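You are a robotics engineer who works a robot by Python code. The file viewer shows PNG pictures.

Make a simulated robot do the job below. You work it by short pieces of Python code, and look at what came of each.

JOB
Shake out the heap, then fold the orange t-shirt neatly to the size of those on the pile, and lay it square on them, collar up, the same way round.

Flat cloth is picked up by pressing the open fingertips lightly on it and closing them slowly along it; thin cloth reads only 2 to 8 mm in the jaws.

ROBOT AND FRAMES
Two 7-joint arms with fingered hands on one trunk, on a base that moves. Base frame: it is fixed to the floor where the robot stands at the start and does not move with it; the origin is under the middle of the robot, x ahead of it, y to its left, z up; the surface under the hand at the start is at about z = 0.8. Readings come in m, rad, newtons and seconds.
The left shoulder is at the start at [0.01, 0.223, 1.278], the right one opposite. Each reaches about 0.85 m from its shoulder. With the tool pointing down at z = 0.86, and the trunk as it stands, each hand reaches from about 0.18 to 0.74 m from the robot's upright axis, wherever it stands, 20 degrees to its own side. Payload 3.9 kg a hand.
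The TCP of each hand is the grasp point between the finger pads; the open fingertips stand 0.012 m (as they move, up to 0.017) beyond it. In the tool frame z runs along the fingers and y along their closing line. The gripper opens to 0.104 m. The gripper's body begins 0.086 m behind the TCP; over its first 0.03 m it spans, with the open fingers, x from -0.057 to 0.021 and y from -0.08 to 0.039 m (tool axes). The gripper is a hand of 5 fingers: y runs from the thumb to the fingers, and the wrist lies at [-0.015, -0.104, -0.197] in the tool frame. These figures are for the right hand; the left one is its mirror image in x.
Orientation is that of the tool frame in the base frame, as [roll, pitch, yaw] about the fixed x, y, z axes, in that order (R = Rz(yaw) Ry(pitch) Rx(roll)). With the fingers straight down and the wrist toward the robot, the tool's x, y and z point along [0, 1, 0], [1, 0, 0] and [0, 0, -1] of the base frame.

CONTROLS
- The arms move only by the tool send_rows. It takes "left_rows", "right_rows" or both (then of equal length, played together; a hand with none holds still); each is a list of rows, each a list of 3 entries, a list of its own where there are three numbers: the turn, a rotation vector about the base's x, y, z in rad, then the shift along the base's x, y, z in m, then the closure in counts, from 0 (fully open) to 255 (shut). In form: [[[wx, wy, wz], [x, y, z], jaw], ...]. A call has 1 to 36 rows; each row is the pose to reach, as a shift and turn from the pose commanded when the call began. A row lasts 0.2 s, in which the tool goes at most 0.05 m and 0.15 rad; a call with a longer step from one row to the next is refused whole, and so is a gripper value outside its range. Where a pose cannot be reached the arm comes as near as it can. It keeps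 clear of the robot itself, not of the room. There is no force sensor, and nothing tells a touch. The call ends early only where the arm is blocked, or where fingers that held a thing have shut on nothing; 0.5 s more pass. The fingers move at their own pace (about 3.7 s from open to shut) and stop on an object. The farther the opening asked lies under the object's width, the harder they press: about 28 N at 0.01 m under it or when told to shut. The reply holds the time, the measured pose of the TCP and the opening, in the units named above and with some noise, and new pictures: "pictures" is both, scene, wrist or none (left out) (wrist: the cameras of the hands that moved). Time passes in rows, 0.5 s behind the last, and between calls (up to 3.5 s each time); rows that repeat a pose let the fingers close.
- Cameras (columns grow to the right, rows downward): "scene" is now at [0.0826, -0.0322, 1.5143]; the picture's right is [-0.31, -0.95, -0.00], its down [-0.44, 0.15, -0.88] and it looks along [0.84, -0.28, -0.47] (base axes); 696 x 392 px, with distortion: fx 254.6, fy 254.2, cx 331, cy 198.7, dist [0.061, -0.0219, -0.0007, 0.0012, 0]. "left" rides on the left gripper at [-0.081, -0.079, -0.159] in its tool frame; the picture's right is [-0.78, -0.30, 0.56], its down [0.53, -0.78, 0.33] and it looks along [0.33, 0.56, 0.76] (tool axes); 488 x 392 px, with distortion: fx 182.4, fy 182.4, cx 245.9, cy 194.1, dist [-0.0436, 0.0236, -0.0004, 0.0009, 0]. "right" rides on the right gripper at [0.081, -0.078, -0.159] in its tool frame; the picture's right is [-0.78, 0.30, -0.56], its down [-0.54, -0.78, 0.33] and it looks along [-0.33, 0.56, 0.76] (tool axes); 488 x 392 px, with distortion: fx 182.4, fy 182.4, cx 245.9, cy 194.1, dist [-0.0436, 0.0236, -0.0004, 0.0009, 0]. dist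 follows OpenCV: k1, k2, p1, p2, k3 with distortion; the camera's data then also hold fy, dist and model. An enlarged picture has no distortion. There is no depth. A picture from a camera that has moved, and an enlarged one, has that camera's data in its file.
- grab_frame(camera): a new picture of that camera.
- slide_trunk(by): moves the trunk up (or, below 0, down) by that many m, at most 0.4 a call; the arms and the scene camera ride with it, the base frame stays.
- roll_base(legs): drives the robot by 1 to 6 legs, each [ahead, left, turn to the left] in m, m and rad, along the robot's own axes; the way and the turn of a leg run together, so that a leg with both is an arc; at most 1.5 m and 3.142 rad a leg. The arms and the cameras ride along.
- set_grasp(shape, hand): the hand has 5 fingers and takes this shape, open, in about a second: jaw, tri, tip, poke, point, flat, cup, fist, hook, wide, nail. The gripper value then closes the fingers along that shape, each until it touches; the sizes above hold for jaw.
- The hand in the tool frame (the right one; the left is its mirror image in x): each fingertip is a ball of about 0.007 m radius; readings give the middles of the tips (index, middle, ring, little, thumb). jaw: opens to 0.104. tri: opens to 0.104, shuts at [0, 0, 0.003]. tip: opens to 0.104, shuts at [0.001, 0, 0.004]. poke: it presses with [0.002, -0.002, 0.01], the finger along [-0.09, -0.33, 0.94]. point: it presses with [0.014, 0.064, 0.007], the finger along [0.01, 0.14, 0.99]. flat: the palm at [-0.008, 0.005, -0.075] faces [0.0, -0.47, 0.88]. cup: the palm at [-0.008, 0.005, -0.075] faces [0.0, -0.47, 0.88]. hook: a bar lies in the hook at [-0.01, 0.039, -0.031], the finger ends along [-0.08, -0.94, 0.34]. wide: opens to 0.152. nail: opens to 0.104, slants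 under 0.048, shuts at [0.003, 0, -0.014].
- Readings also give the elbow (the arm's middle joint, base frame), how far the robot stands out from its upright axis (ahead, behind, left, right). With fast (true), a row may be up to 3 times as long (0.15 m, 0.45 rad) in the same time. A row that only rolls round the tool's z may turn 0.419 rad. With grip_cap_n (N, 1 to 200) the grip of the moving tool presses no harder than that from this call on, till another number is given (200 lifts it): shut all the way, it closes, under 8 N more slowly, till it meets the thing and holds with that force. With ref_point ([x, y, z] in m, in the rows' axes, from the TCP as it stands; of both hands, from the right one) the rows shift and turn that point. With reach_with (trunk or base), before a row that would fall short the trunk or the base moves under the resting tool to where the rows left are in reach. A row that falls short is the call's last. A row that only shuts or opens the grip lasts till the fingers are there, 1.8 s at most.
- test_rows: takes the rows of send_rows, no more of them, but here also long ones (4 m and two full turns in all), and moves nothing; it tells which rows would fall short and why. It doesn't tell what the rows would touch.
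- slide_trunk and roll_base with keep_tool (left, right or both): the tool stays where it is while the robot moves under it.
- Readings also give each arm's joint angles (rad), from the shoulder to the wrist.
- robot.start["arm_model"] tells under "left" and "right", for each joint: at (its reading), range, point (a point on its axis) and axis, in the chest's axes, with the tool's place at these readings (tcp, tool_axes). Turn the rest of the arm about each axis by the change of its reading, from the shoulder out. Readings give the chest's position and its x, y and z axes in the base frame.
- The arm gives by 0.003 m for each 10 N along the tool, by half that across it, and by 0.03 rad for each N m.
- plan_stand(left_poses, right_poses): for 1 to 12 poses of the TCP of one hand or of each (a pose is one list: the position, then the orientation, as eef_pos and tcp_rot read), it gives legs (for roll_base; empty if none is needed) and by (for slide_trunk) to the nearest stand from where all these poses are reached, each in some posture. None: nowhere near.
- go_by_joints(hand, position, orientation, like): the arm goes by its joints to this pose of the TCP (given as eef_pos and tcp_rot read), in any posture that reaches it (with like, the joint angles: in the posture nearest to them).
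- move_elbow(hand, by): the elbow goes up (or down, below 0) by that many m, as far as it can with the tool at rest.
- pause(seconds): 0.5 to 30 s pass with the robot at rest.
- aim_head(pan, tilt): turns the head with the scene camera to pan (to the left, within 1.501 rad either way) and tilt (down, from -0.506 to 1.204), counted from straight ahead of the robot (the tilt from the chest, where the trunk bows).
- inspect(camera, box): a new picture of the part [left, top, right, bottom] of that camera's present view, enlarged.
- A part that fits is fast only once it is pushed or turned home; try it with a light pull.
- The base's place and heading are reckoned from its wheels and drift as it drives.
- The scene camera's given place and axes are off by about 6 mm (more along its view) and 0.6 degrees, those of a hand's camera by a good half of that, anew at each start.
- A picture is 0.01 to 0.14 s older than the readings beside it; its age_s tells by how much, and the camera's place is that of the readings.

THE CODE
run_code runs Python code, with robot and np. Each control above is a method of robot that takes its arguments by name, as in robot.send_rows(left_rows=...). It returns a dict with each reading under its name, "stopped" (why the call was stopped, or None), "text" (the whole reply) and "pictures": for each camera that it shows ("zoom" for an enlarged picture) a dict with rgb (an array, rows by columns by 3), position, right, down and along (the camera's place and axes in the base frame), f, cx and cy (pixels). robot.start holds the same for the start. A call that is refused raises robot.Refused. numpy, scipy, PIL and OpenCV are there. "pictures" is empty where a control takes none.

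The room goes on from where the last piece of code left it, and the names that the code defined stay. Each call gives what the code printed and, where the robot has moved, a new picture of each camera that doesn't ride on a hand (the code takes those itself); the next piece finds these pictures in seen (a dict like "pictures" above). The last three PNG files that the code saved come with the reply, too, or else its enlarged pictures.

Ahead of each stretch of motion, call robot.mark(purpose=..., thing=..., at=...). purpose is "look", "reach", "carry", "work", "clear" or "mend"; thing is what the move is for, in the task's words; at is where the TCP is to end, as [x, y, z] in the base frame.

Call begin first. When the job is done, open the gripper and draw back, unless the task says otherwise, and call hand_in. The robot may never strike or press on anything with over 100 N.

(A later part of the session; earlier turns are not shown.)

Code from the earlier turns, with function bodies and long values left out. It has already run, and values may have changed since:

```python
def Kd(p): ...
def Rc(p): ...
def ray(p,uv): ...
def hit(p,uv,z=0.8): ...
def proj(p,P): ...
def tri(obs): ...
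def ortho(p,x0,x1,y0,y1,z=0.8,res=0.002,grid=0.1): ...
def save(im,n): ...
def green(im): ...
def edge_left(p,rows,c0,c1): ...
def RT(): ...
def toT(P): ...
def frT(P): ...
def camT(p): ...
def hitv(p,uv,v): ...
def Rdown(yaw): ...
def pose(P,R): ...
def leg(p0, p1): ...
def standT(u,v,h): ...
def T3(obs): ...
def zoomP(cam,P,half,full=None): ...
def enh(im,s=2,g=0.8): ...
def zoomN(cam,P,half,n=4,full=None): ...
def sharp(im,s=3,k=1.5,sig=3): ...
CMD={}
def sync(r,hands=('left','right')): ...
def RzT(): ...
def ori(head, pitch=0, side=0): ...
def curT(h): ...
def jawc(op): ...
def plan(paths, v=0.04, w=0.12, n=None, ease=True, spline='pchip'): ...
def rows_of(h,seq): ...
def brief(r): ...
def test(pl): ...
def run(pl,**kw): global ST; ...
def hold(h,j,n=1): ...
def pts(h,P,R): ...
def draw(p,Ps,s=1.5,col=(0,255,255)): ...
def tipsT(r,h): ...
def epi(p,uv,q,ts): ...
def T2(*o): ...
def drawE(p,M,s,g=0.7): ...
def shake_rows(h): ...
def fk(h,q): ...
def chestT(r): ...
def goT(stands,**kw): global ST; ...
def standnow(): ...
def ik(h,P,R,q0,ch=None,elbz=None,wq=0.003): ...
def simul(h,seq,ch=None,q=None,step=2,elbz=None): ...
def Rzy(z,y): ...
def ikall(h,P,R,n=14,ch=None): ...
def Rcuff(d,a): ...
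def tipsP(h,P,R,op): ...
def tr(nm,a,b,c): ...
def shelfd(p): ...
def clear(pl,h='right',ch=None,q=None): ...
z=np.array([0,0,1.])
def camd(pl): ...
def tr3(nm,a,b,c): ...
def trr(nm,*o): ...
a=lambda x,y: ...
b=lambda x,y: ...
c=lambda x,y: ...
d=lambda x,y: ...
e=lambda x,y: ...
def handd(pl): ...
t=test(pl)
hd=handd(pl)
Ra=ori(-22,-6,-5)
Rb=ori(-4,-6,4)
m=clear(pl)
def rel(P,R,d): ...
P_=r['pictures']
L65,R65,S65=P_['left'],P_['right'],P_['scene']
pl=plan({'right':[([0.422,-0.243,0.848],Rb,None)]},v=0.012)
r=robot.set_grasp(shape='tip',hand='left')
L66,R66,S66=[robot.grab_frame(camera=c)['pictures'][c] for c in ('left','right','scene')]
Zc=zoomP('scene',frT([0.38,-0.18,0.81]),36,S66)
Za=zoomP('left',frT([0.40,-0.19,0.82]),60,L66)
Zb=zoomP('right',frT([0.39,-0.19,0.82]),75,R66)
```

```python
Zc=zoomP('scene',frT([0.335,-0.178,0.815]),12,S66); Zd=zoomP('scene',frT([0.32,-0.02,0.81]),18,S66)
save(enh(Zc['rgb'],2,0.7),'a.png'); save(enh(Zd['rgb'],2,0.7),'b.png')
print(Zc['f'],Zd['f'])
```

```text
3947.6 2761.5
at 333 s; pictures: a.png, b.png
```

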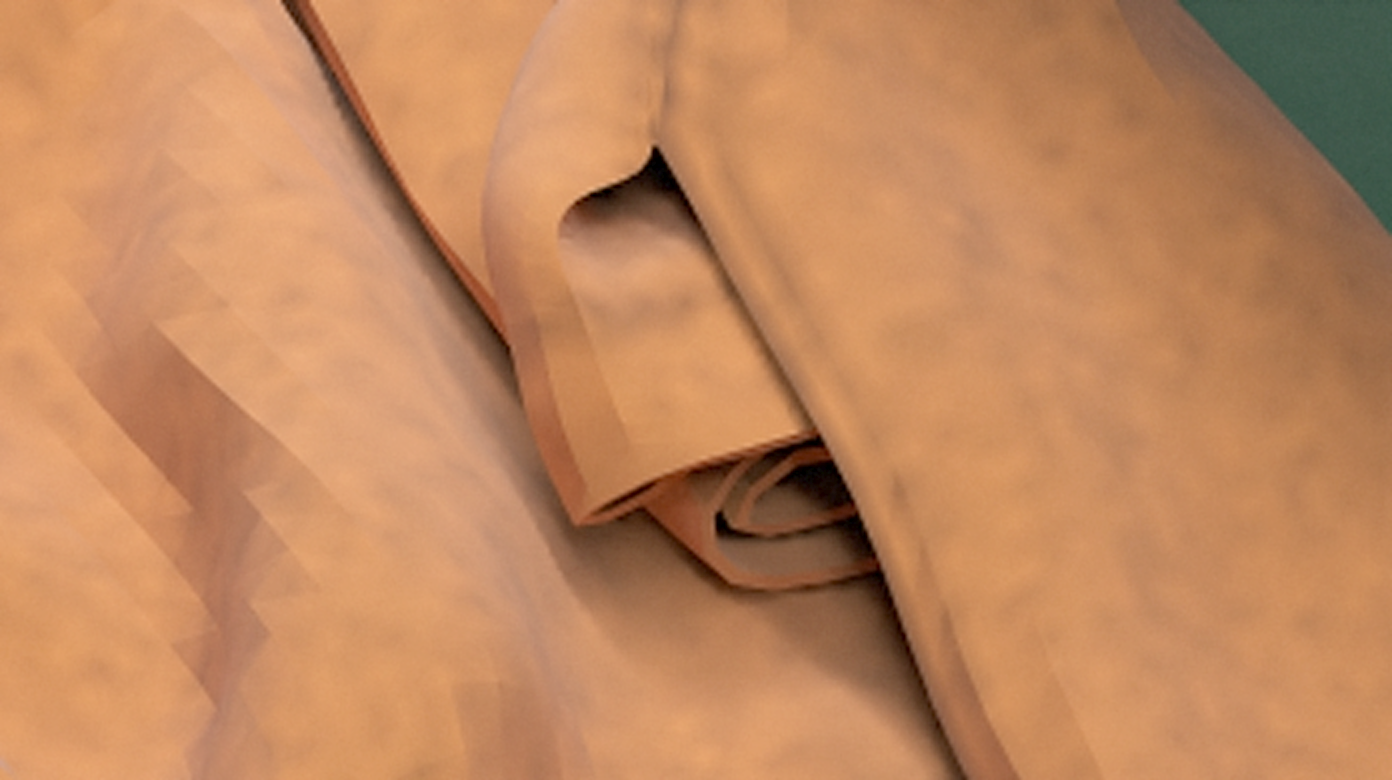

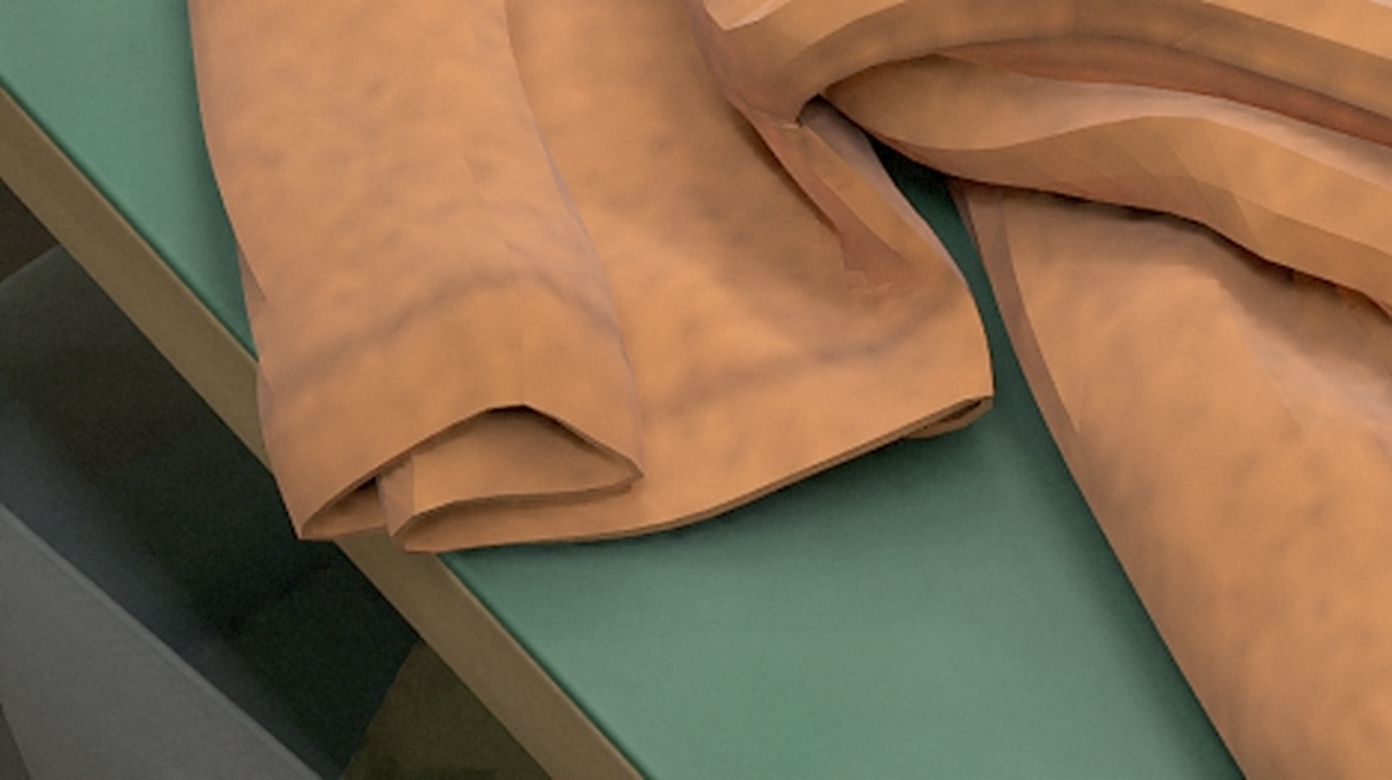

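```python
Zs=zoomP('scene',frT([0.39,-0.21,0.82]),18,S66); Zr=zoomP('right',frT([0.39,-0.21,0.82]),42,R66); Zl=zoomP('left',frT([0.39,-0.21,0.82]),34,L66)
save(enh(Zs['rgb'],2,0.8),'a.png'); save(np.hstack([enh(Zl['rgb'],1.6,0.9),enh(Zr['rgb'],1.6,0.9)]),'b.png')
for uv in [(640,475),(525,405),(303,538),(992,400)]: print(uv,[toT(hit(Zd,np.array(uv)/2,zz))[0].round(3) for zz in (0.805,0.812,0.82)])
```

```text
(640, 475) [array([ 0.32 , -0.01 ,  0.805]), array([ 0.315, -0.007,  0.812]), array([ 0.308, -0.005,  0.82 ])]
(525, 405) [array([ 0.336, -0.006,  0.805]), array([ 0.33 , -0.003,  0.812]), array([ 0.324, -0.001,  0.82 ])]
(303, 538) [array([0.335, 0.022, 0.805]), array([0.329, 0.024, 0.812]), array([0.322, 0.027, 0.82 ])]
(992, 400) [array([ 0.306, -0.045,  0.805]), array([ 0.301, -0.042,  0.812]), array([ 0.294, -0.039,  0.82 ])]
at 335 s; pictures: a.png, b.png
```

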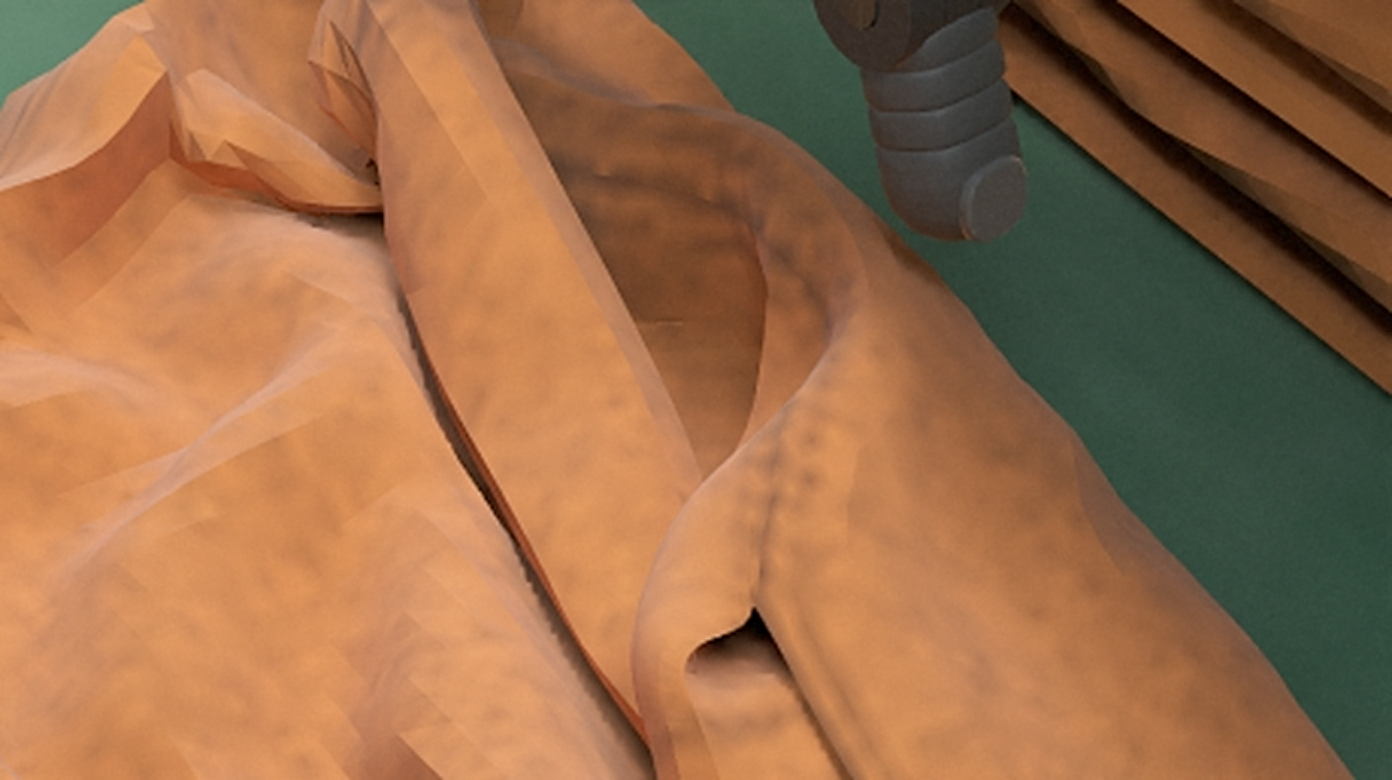

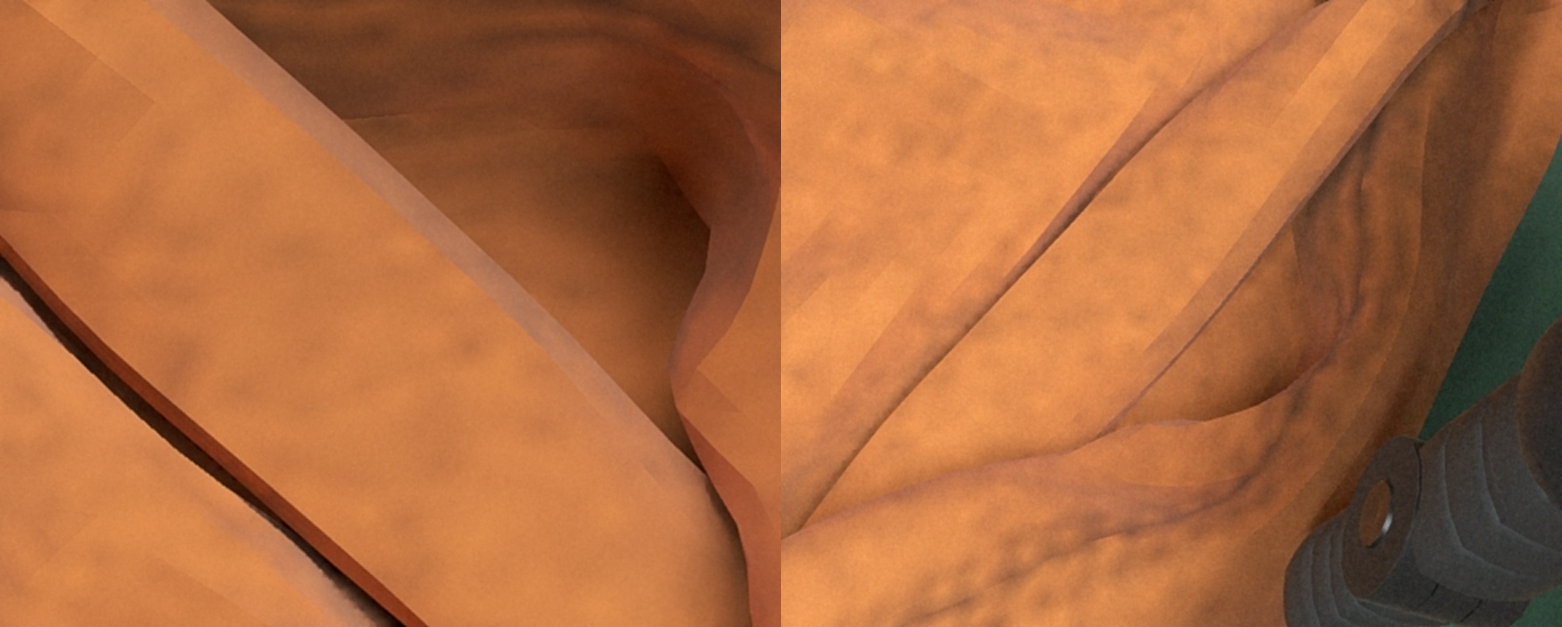

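```python
def plane(p,a,b,s):
    c=np.array(p['position']); r1=np.ravel(ray(p,np.array(a)/s)); r2=np.ravel(ray(p,np.array(b)/s)); n=np.cross(r1[-3:],r2[-3:]); return c,n/np.linalg.norm(n)
def onplane(p,uv,s,pl_):
    c,n=pl_; o=np.array(p['position']); d=np.ravel(ray(p,np.array(uv)/s))[-3:]; return toT(o+d*((c-o)@n)/(d@n))
pL=plane(Zl,(300,80),(700,470),1.6); pS=plane(Zs,(540,130),(700,480),2)
for uv in [(1110,430),(1200,330),(1300,210),(1390,100)]:
    print(onplane(Zr,(uv[0]-781,uv[1]),1.6,pL).round(3),onplane(Zr,(uv[0]-781,uv[1]),1.6,pS).round(3))
pL2=plane(Zl,(0,250),(400,620),1.6)
for uv in [(850,465),(950,345),(1100,195)]: print('left edge',onplane(Zr,(uv[0]-781,uv[1]),1.6,pL2).round(3))
print(T2((Zl,(708,478),1.6),(Zr,(1100-781,437),1.6)))
```

```text
[ 0.373 -0.206  0.826] [ 0.375 -0.217  0.769]
[ 0.388 -0.211  0.83 ] [ 0.395 -0.224  0.772]
[ 0.407 -0.216  0.837] [ 0.419 -0.231  0.78 ]
[ 0.425 -0.221  0.844] [ 0.443 -0.237  0.79 ]
left edge [ 0.359 -0.179  0.82 ]
left edge [ 0.376 -0.183  0.825]
left edge [ 0.4   -0.192  0.825]
(array([ 0.3706, -0.2044,  0.8273]), array([0.0014, 0.0014]))
at 335 s; pictures: none, as the robot has not moved
```

```python
def tipsTip(P,R,op): 
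    y=op/2+0.007; return np.array(P)+R.apply([[0,y,0.003],[0,-y,0.002]])
PLs=np.array([0.328,-0.011,0.8175]); RLs=ori(-98,0,0); PRs=np.array([0.392,-0.206,0.829]); RRs=ori(58,2,-15)
print(tipsTip(PLs,RLs,0.024),tipsTip(PRs,RRs,0.02))
oL=jawc(0.024); oR=jawc(0.021)
pl=plan({'left':[([0.44,-0.04,0.878],ori(-45,0,-3),jawc(0.07)),([0.35,-0.015,0.87],ori(-85,0,0),jawc(0.04)),(PLs+0.03*z,RLs,oL),(PLs+0.012*z,RLs,oL)],
         'right':[([0.41,-0.23,0.876],ori(15,0,-2),jawc(0.07)),([0.396,-0.21,0.878],ori(48,2,-12),jawc(0.04)),(PRs+0.032*z,RRs,oR),(PRs+0.014*z,RRs,oR)]},v=0.02,w=0.09)
t=test(pl); m=clear(pl); print(camd(pl)); simul('right',pl['right'],step=5); simul('left',pl['left'],step=5)
if 'short' not in t['text'] and m[0]>0.085 and m[1]>0.085:
    robot.mark(purpose='mend',thing='sleeves of the orange t-shirt',at=list(frT(PLs)))
    r=run(pl,pictures='both')
    P_=r['pictures']; L67,R67,S67=P_['left'],P_['right'],P_['scene']
    Za=zoomP('left',frT(PLs),45,L67); Zb=zoomP('right',frT(PRs),45,R67); Zc=zoomP('scene',frT([0.36,-0.12,0.82]),40,S67)
    save(np.hstack([drawE(Za,tipsTip(PLs,RLs,0.024),1.6),drawE(Zb,tipsTip(PRs,RRs,0.021),1.6)]),'a.png'); save(enh(Zc['rgb'],2,0.8),'b.png')
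    print(tipsT(r,'left')[[0,4]],tipsT(r,'right')[[0,4]])
```

```text
[[ 0.3254 -0.0298  0.8145]
 [ 0.3306  0.0078  0.8155]] [[ 0.4017 -0.1919  0.8267]
 [ 0.3835 -0.2206  0.8265]]
18 rows: every row is in reach
right shelf dist elbow/forearm/cam, wall dist elbow [0.151 0.116 0.169 0.305] last elbow [ 0.   -0.24  1.03]
0.08628698459610946
[ 0.421 -0.242  0.852] err 0.0000 elb [ 0.04 -0.21  1.06] [ 1.71  0.37 -1.59  0.68  1.69 -1.   -0.09]
[ 0.409 -0.228  0.876] err 0.0000 elb [ 0.01 -0.24  1.07] [ 1.71  0.49 -1.52  0.89  1.73 -0.97 -0.4 ]
[ 0.4   -0.215  0.878] err 0.0000 elb [ 0.   -0.24  1.06] [ 1.67  0.51 -1.44  0.92  1.83 -1.03 -0.82]
[ 0.392 -0.206  0.863] err 0.0000 elb [ 0.   -0.24  1.04] [ 1.61  0.51 -1.36  0.89  1.92 -1.12 -1.25]
[ 0.392 -0.206  0.843] err 0.0000 elb [ 0.   -0.24  1.03] [ 1.58  0.5  -1.36  0.88  1.92 -1.09 -1.29]
[ 0.485 -0.057  0.854] err 0.0000 elb [0.27 0.27 1.04] [ 1.62  0.03 -1.34  0.74  1.03 -1.18  0.77]
[ 0.433 -0.038  0.878] err 0.0000 elb [0.29 0.34 1.03] [ 1.59  0.27 -1.32  1.21  1.09 -1.14  0.56]
[ 0.376 -0.021  0.874] err 0.0000 elb [0.3  0.38 1.02] [ 1.55  0.37 -1.29  1.4   1.28 -1.11  0.17]
[ 0.328 -0.011  0.849] err 0.0000 elb [0.3  0.38 1.  ] [ 1.47  0.38 -1.26  1.45  1.49 -1.13 -0.29]
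[ 0.328 -0.011  0.83 ] err 0.0000 elb [0.29 0.38 0.99] [ 1.44  0.38 -1.27  1.43  1.48 -1.1  -0.32]
left T [ 0.3274 -0.011   0.8305] open 0.0201 elbow [0.29 0.39 1.  ] q [1.47, 0.393, -1.314, 1.438, 1.511, -1.075, -0.312]
right T [ 0.3927 -0.2057  0.843 ] open 0.0201 elbow [-0.   -0.24  1.03] q [1.58, 0.496, -1.367, 0.873, 1.927, -1.093, -1.286]
t 341.0 stopped None chest [-0.153  0.226  1.073] [-0.19, 0.201]
[[ 0.3256 -0.0288  0.826 ]
 [ 0.3306  0.0082  0.8277]] [[ 0.402  -0.193   0.8395]
 [ 0.3841 -0.2201  0.8397]]
at 341 s; pictures: scene, a.png, b.png
```

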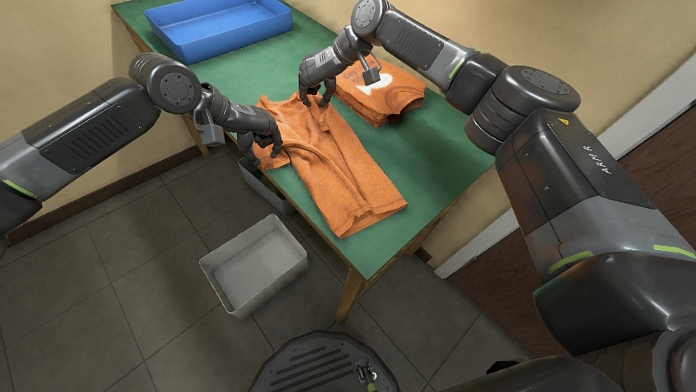

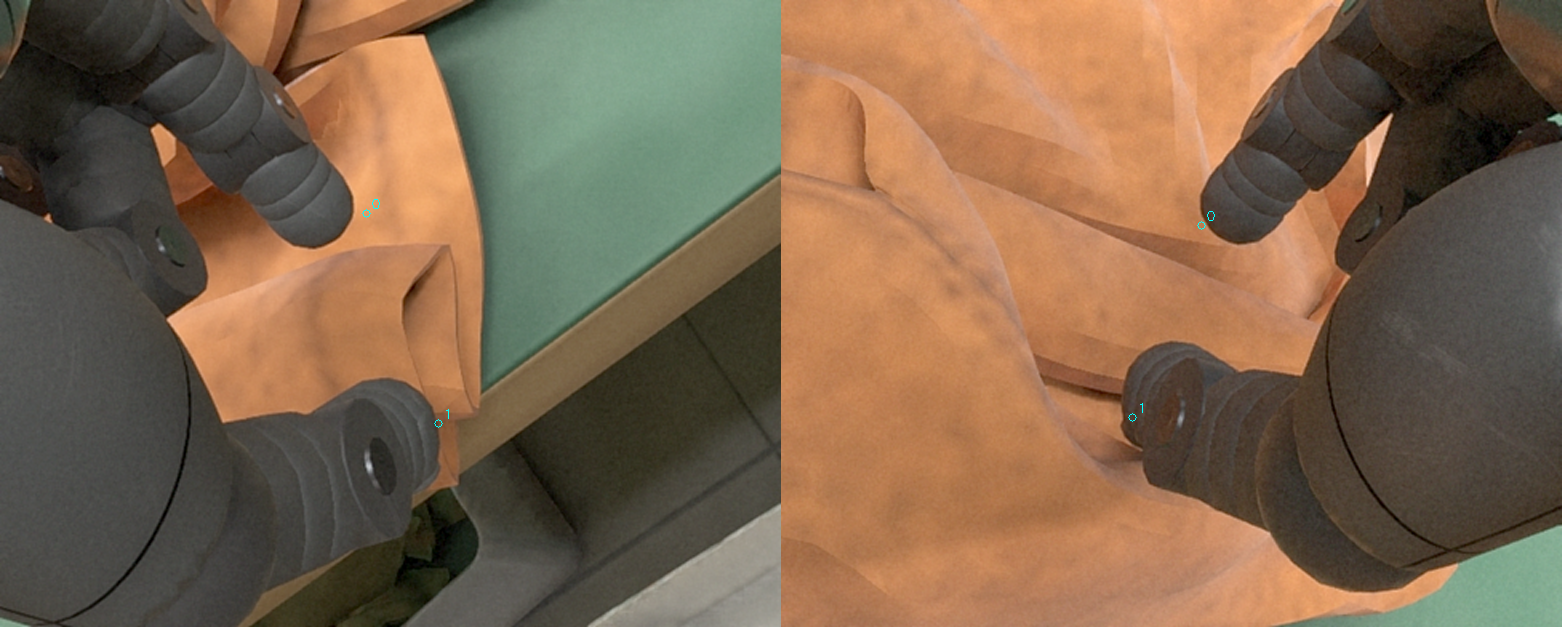

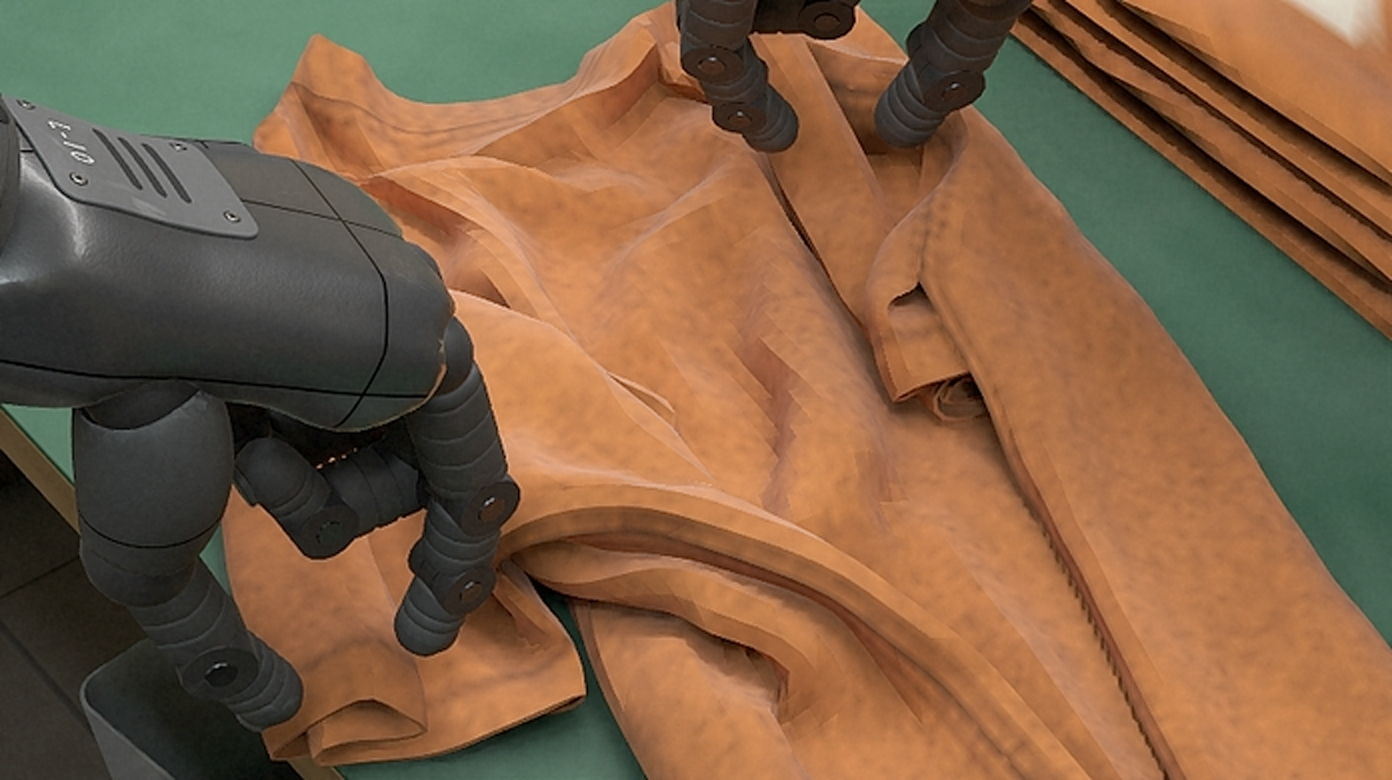

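```python
robot.mark(purpose='mend',thing='sleeves of the orange t-shirt',at=list(frT([0.36,0.01,0.86])))
PLs=np.array([0.332,-0.009,0.8165]); PRs=np.array([0.390,-0.210,0.8295]); oR=jawc(0.017)
r=run({'left':[(PLs+0.006*z,RLs,oL),(PLs,RLs,oL),(PLs,RLs,255),(PLs,RLs,255)],'right':[(PRs+0.006*z,RRs,oR),(PRs,RRs,oR),(PRs,RRs,255),(PRs,RRs,255)]})
pl=plan({'left':[([0.36,0.015,0.858],RLs,255)],'right':[([0.41,-0.20,0.878],ori(52,6,-12),255)]},v=0.015)
r=run(pl,pictures='both')
P_=r['pictures']; L68,R68,S68=P_['left'],P_['right'],P_['scene']
Za=zoomP('left',frT([0.36,0.0,0.84]),70,L68); Zb=zoomP('right',frT([0.40,-0.20,0.86]),70,R68); Zc=zoomP('scene',frT([0.36,-0.12,0.83]),46,S68)
save(np.hstack([enh(Za['rgb'],1.6,0.8),enh(Zb['rgb'],1.6,0.8)]),'a.png'); save(enh(Zc['rgb'],2,0.8),'b.png')
```

```text
left T [ 0.3319 -0.0086  0.8168] open 0.0 elbow [0.29 0.39 0.99] q [1.445, 0.396, -1.316, 1.422, 1.504, -1.058, -0.34]
right T [ 0.3904 -0.2099  0.8292] open 0.0 elbow [-0.   -0.24  1.02] q [1.555, 0.497, -1.36, 0.862, 1.925, -1.082, -1.311]
t 346.4 stopped None chest [-0.153  0.226  1.073] [-0.19, 0.201]
left T [0.3602 0.015  0.8582] open 0.0 elbow [0.3  0.4  1.01] q [1.501, 0.443, -1.257, 1.395, 1.585, -1.147, -0.408]
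right T [ 0.4109 -0.1997  0.8782] open 0.0 elbow [ 0.01 -0.23  1.05] q [1.639, 0.445, -1.367, 0.784, 1.976, -1.107, -1.197]
t 348.2 stopped None chest [-0.152  0.226  1.073] [-0.19, 0.201]
at 349 s; pictures: scene, a.png, b.png
```

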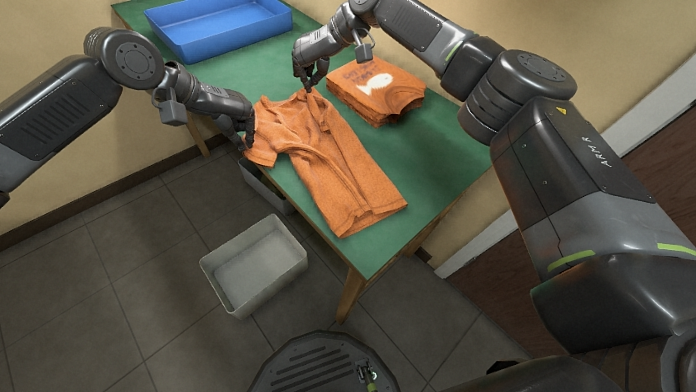

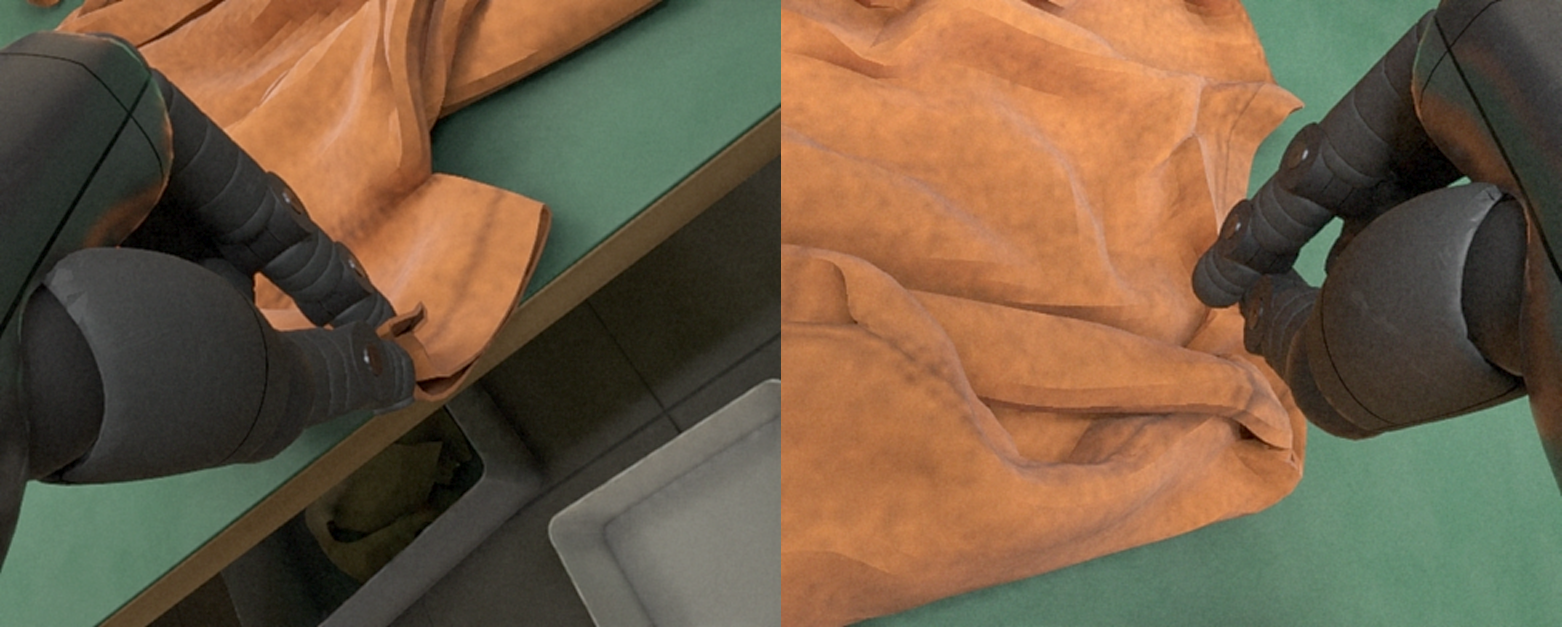

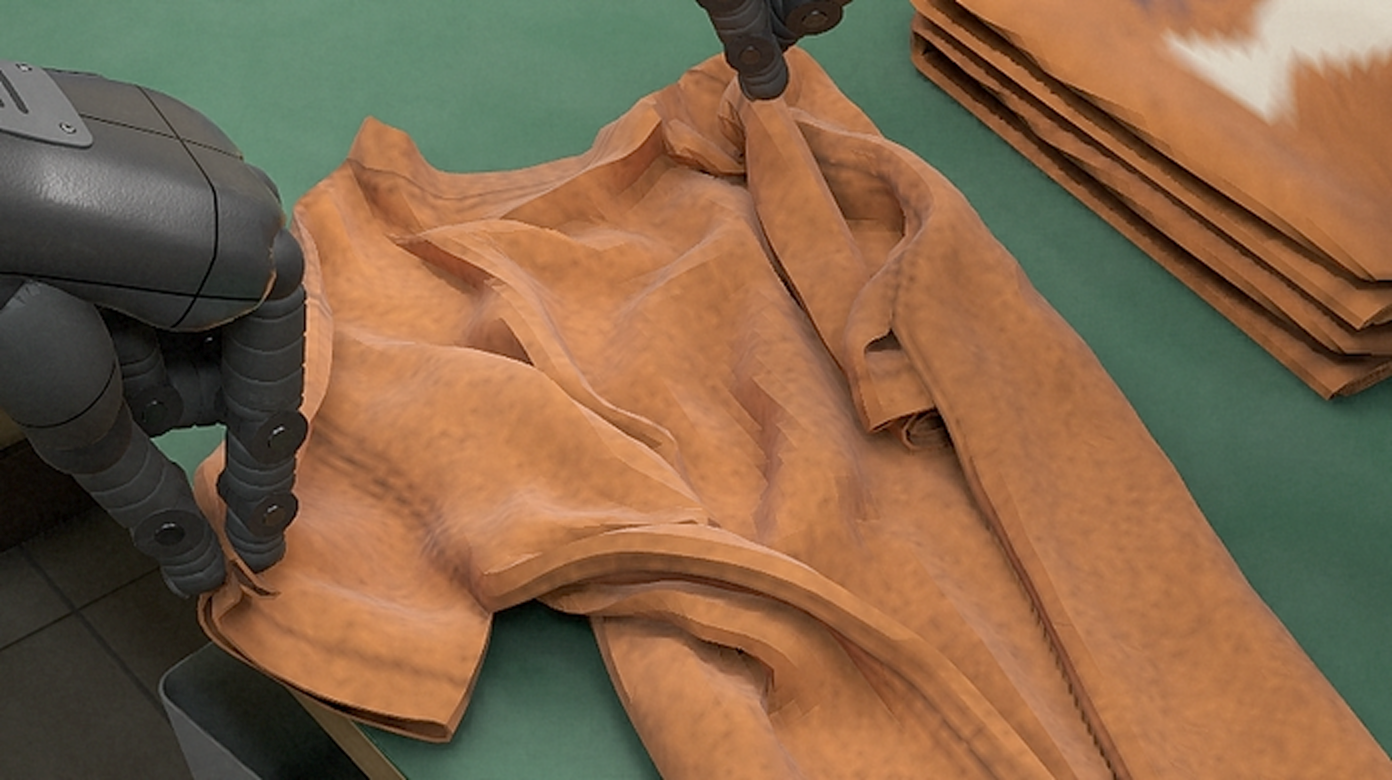

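```python
for uv in [(1000,403),(1060,408),(1120,412),(1180,412)]: print('edge',[toT(hit(Zb,np.array([uv[0]-781,uv[1]])/1.6,zz))[0].round(3) for zz in (0.812,0.82,0.828)])
for uv in [(1000,308),(1100,320),(1180,342)]: print('left',[toT(hit(Zb,np.array([uv[0]-781,uv[1]])/1.6,zz))[0].round(3) for zz in (0.812,0.82,0.828)])
for uv in [(1110,430),(1200,330),(1300,210)]: print('edge R66',[toT(hit(Zr,np.array([uv[0]-781,uv[1]])/1.6,zz))[0].round(3) for zz in (0.812,0.82,0.828)])
print(toT(Zb['position']),toT(Zr['position']))
print(T2((Zb,(985-781,400),1.6),(Zr,(1100-781,437),1.6)))
```

```text
edge [array([ 0.378, -0.212,  0.812]), array([ 0.374, -0.212,  0.82 ]), array([ 0.369, -0.212,  0.828])]
edge [array([ 0.396, -0.218,  0.812]), array([ 0.39 , -0.217,  0.82 ]), array([ 0.385, -0.216,  0.828])]
edge [array([ 0.415, -0.223,  0.812]), array([ 0.409, -0.223,  0.82 ]), array([ 0.403, -0.222,  0.828])]
edge [array([ 0.437, -0.229,  0.812]), array([ 0.43 , -0.228,  0.82 ]), array([ 0.423, -0.227,  0.828])]
left [array([ 0.382, -0.188,  0.812]), array([ 0.378, -0.189,  0.82 ]), array([ 0.373, -0.19 ,  0.828])]
left [array([ 0.414, -0.197,  0.812]), array([ 0.408, -0.197,  0.82 ]), array([ 0.402, -0.197,  0.828])]
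left [array([ 0.443, -0.208,  0.812]), array([ 0.436, -0.208,  0.82 ]), array([ 0.428, -0.208,  0.828])]
edge R66 [array([ 0.373, -0.209,  0.812]), array([ 0.373, -0.207,  0.82 ]), array([ 0.373, -0.206,  0.828])]
edge R66 [array([ 0.39 , -0.215,  0.812]), array([ 0.389, -0.214,  0.82 ]), array([ 0.388, -0.212,  0.828])]
edge R66 [array([ 0.412, -0.223,  0.812]), array([ 0.411, -0.221,  0.82 ]), array([ 0.409, -0.219,  0.828])]
[ 0.2648 -0.2034  1.0079] [ 0.3663 -0.169   1.0195]
(array([ 0.3725, -0.2091,  0.8146]), array([0.0015, 0.0015]))
at 349 s; pictures: none, as the robot has not moved
```

```python
PRs=np.array([0.394,-0.212,0.8195]); RRs=ori(64,0,-17); oR=jawc(0.024)
pl=plan({'right':[([0.398,-0.209,0.86],RRs,oR),(PRs+0.02*z,RRs,oR),(PRs,RRs,oR)]},v=0.012)
t=test(pl); m=clear(pl)
if 'short' not in t['text'] and m[0]>0.085 and m[1]>0.085:
    robot.mark(purpose='mend',thing='right sleeve of the orange t-shirt',at=list(frT(PRs)))
    r=run(pl,pictures='both')
    P_=r['pictures']; R69,S69=P_['right'],P_['scene']
    Zb=zoomP('right',frT(PRs),40,R69); Zc=zoomP('scene',frT([0.39,-0.2,0.82]),18,S69)
    save(enh(Zb['rgb'],2,0.8),'a.png'); save(enh(Zc['rgb'],2,0.8),'b.png'); print(tipsT(r,'right')[[0,4]])
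```

```text
7 rows: every row is in reach
right shelf dist elbow/forearm/cam, wall dist elbow [0.175 0.13  0.187 0.317] last elbow [ 0.01 -0.23  1.02]
left T [0.36   0.0148 0.8581] open 0.0 elbow [0.3  0.4  1.01] q [1.501, 0.443, -1.257, 1.395, 1.583, -1.147, -0.408]
right T [ 0.3942 -0.2118  0.8194] open 0.0216 elbow [ 0.01 -0.23  1.02] q [1.548, 0.456, -1.349, 0.787, 1.925, -1.127, -1.461]
t 352.2 stopped None chest [-0.153  0.226  1.073] [-0.19, 0.201]
[[ 0.3952 -0.2047  0.8178]
 [ 0.3888 -0.2227  0.8176]]
at 352 s; pictures: scene, a.png, b.png
```

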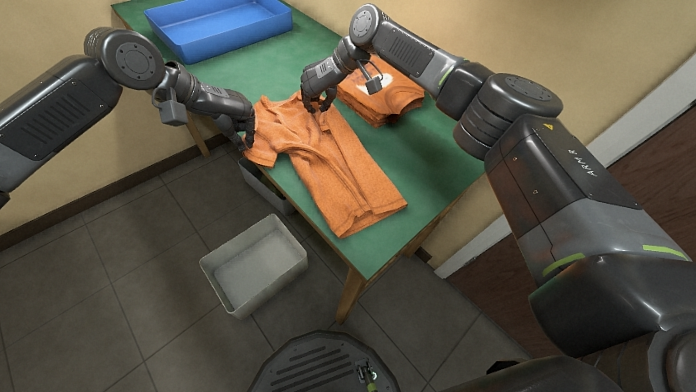

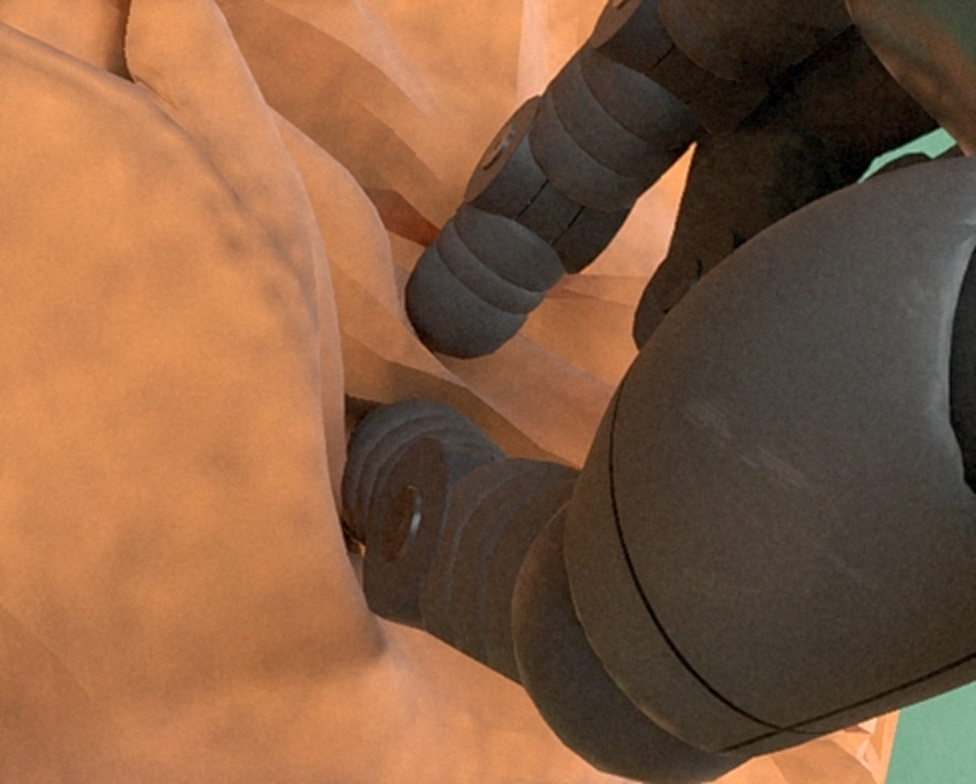

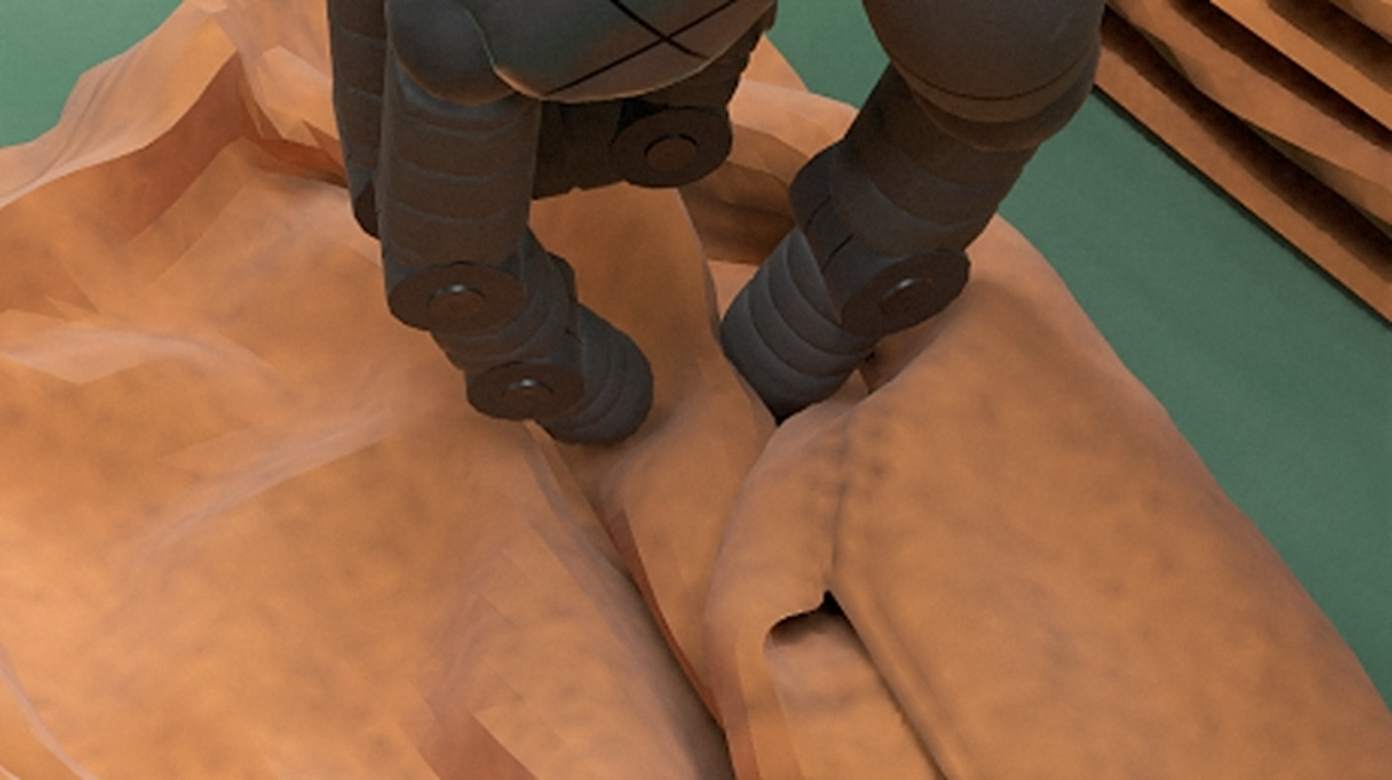

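```python
robot.mark(purpose='mend',thing='right sleeve of the orange t-shirt',at=list(frT([0.41,-0.20,0.875])))
r=run({'right':[(PRs,RRs,255),(PRs,RRs,255)]})
pl=plan({'right':[([0.412,-0.203,0.875],ori(56,6,-14),255)]},v=0.015)
r=run(pl,pictures='both')
P_=r['pictures']; R70,S70=P_['right'],P_['scene']
Zb=zoomP('right',frT([0.40,-0.20,0.86]),70,R70); Zc=zoomP('scene',frT([0.39,-0.17,0.84]),34,S70)
save(enh(Zb['rgb'],2,0.8),'a.png'); save(enh(Zc['rgb'],2,0.8),'b.png')
```

```text
left T [0.3601 0.0148 0.8581] open 0.0 elbow [0.3  0.4  1.01] q [1.501, 0.443, -1.257, 1.395, 1.583, -1.147, -0.408]
right T [ 0.3943 -0.2115  0.8194] open 0.0052 elbow [ 0.01 -0.23  1.02] q [1.548, 0.456, -1.349, 0.787, 1.925, -1.127, -1.461]
t 353.7 stopped None chest [-0.152  0.226  1.073] [-0.19, 0.201]
left T [0.3601 0.0149 0.8581] open 0.0 elbow [0.3  0.4  1.01] q [1.503, 0.443, -1.257, 1.396, 1.583, -1.148, -0.407]
right T [ 0.4127 -0.2024  0.8753] open 0.0031 elbow [ 0.02 -0.23  1.04] q [1.632, 0.436, -1.353, 0.754, 1.995, -1.122, -1.302]
t 355.4 stopped None chest [-0.152  0.226  1.072] [-0.19, 0.201]
at 356 s; pictures: scene, a.png, b.png
```

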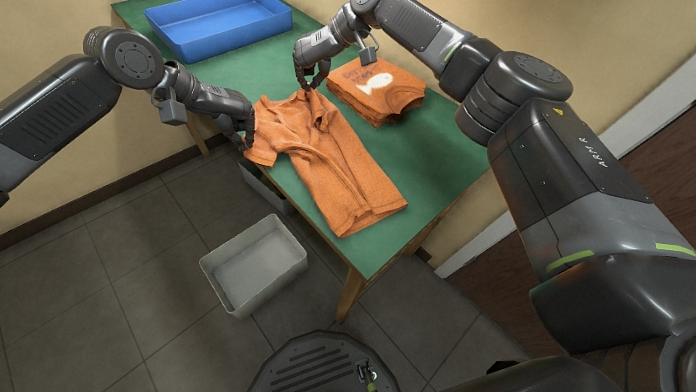

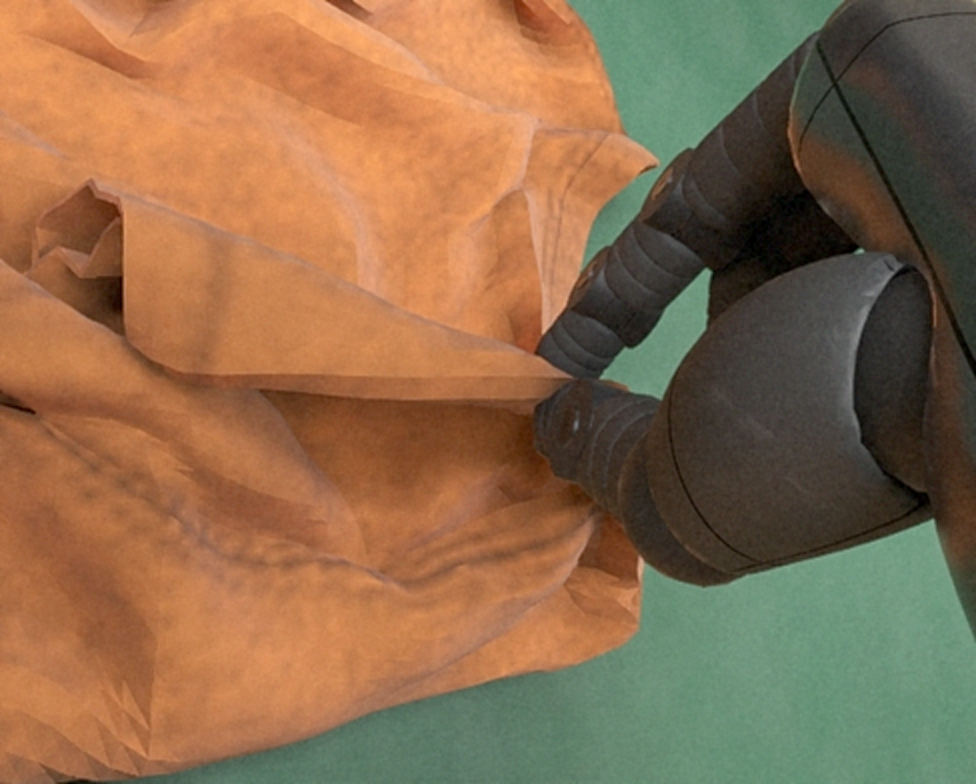

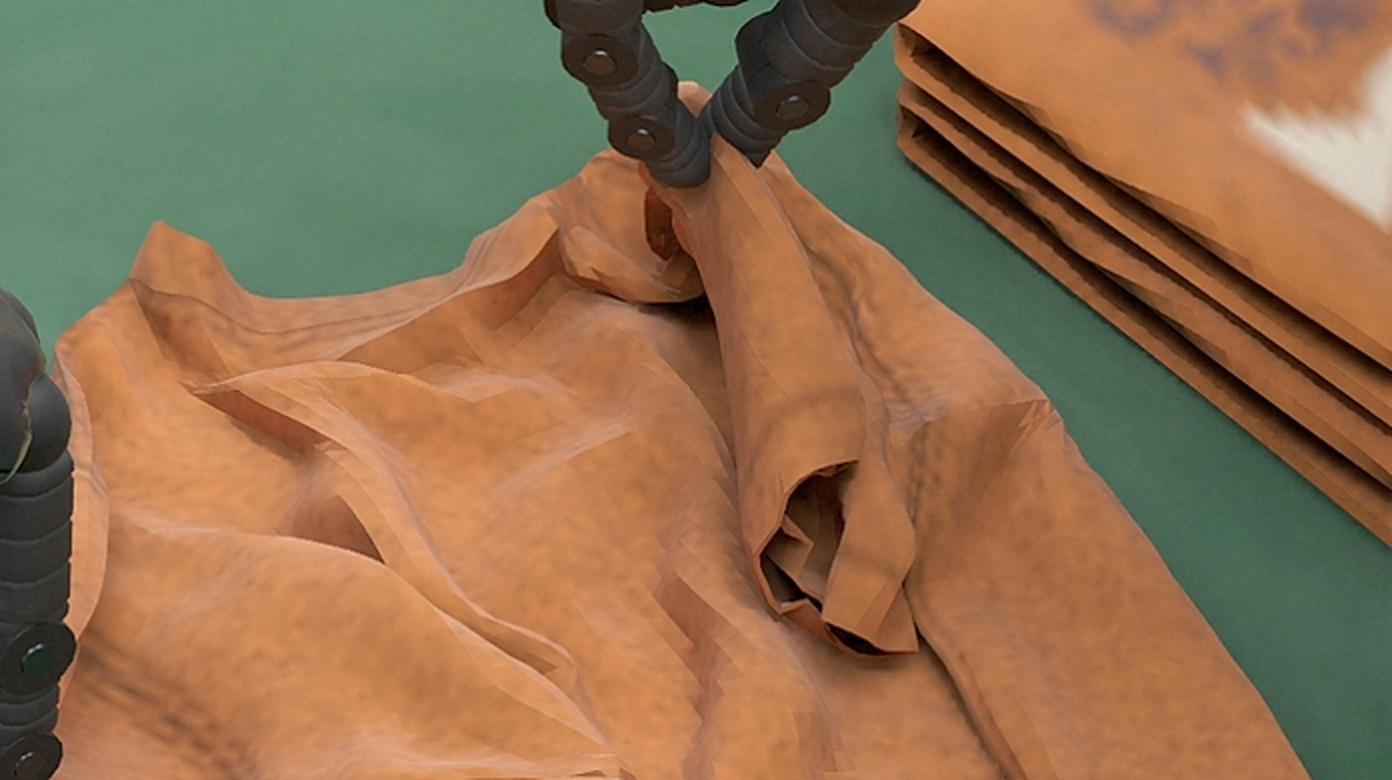

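```python
pl=plan({'left':[([0.42,0.045,0.875],ori(-98,-3,5),255),([0.468,0.068,0.862],ori(-98,-8,10),255)],
         'right':[([0.432,-0.25,0.90],ori(35,15,-10),255),([0.442,-0.30,0.897],ori(10,22,-5),255)]},v=0.02)
t=test(pl); m=clear(pl); print(camd(pl),handd(pl)); simul('right',pl['right'],step=4)
if 'short' not in t['text'] and m[0]>0.085 and m[1]>0.085:
    robot.mark(purpose='work',thing='spread the shoulders of the orange t-shirt',at=list(frT([0.468,0.068,0.862])))
    r=run(pl,pictures='both')
    P_=r['pictures']; L71,R71,S71=P_['left'],P_['right'],P_['scene']
    Zc=zoomP('scene',frT([0.30,-0.10,0.81]),75,S71)
    save(np.hstack([enh(L71['rgb'],1.6,0.8),enh(R71['rgb'],1.6,0.8)]),'a.png'); save(enh(Zc['rgb'],2,0.8),'b.png')
    save(np.hstack([ortho(camT(p),-0.02,0.60,-0.34,0.10,0.805,0.0009,0.05) for p in (S71,L71,R71)]),'c.png')
```

```text
9 rows: every row is in reach
right shelf dist elbow/forearm/cam, wall dist elbow [0.173 0.128 0.173 0.289] last elbow [-0.02 -0.26  1.04]
0.32645579702015953 0.16526430171491535
[ 0.415 -0.209  0.88 ] err 0.0000 elb [ 0.02 -0.23  1.04] [ 1.63  0.44 -1.34  0.74  2.   -1.11 -1.28]
[ 0.435 -0.26   0.9  ] err 0.0000 elb [-0.   -0.25  1.04] [ 1.62  0.52 -1.34  0.76  1.99 -0.87 -0.97]
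[ 0.442 -0.3    0.897] err 0.0000 elb [-0.02 -0.26  1.04] [ 1.62  0.6  -1.44  0.87  1.85 -0.59 -0.55]
left T [0.4689 0.0681 0.8619] open 0.0 elbow [0.3  0.4  1.03] q [1.583, 0.449, -1.288, 1.138, 1.548, -1.22, -0.712]
right T [ 0.4423 -0.3001  0.8971] open 0.003 elbow [-0.02 -0.26  1.04] q [1.623, 0.597, -1.44, 0.878, 1.841, -0.593, -0.543]
t 358.1 stopped None chest [-0.152  0.226  1.072] [-0.19, 0.201]
at 358 s; pictures: scene, a.png, b.png, c.png
```

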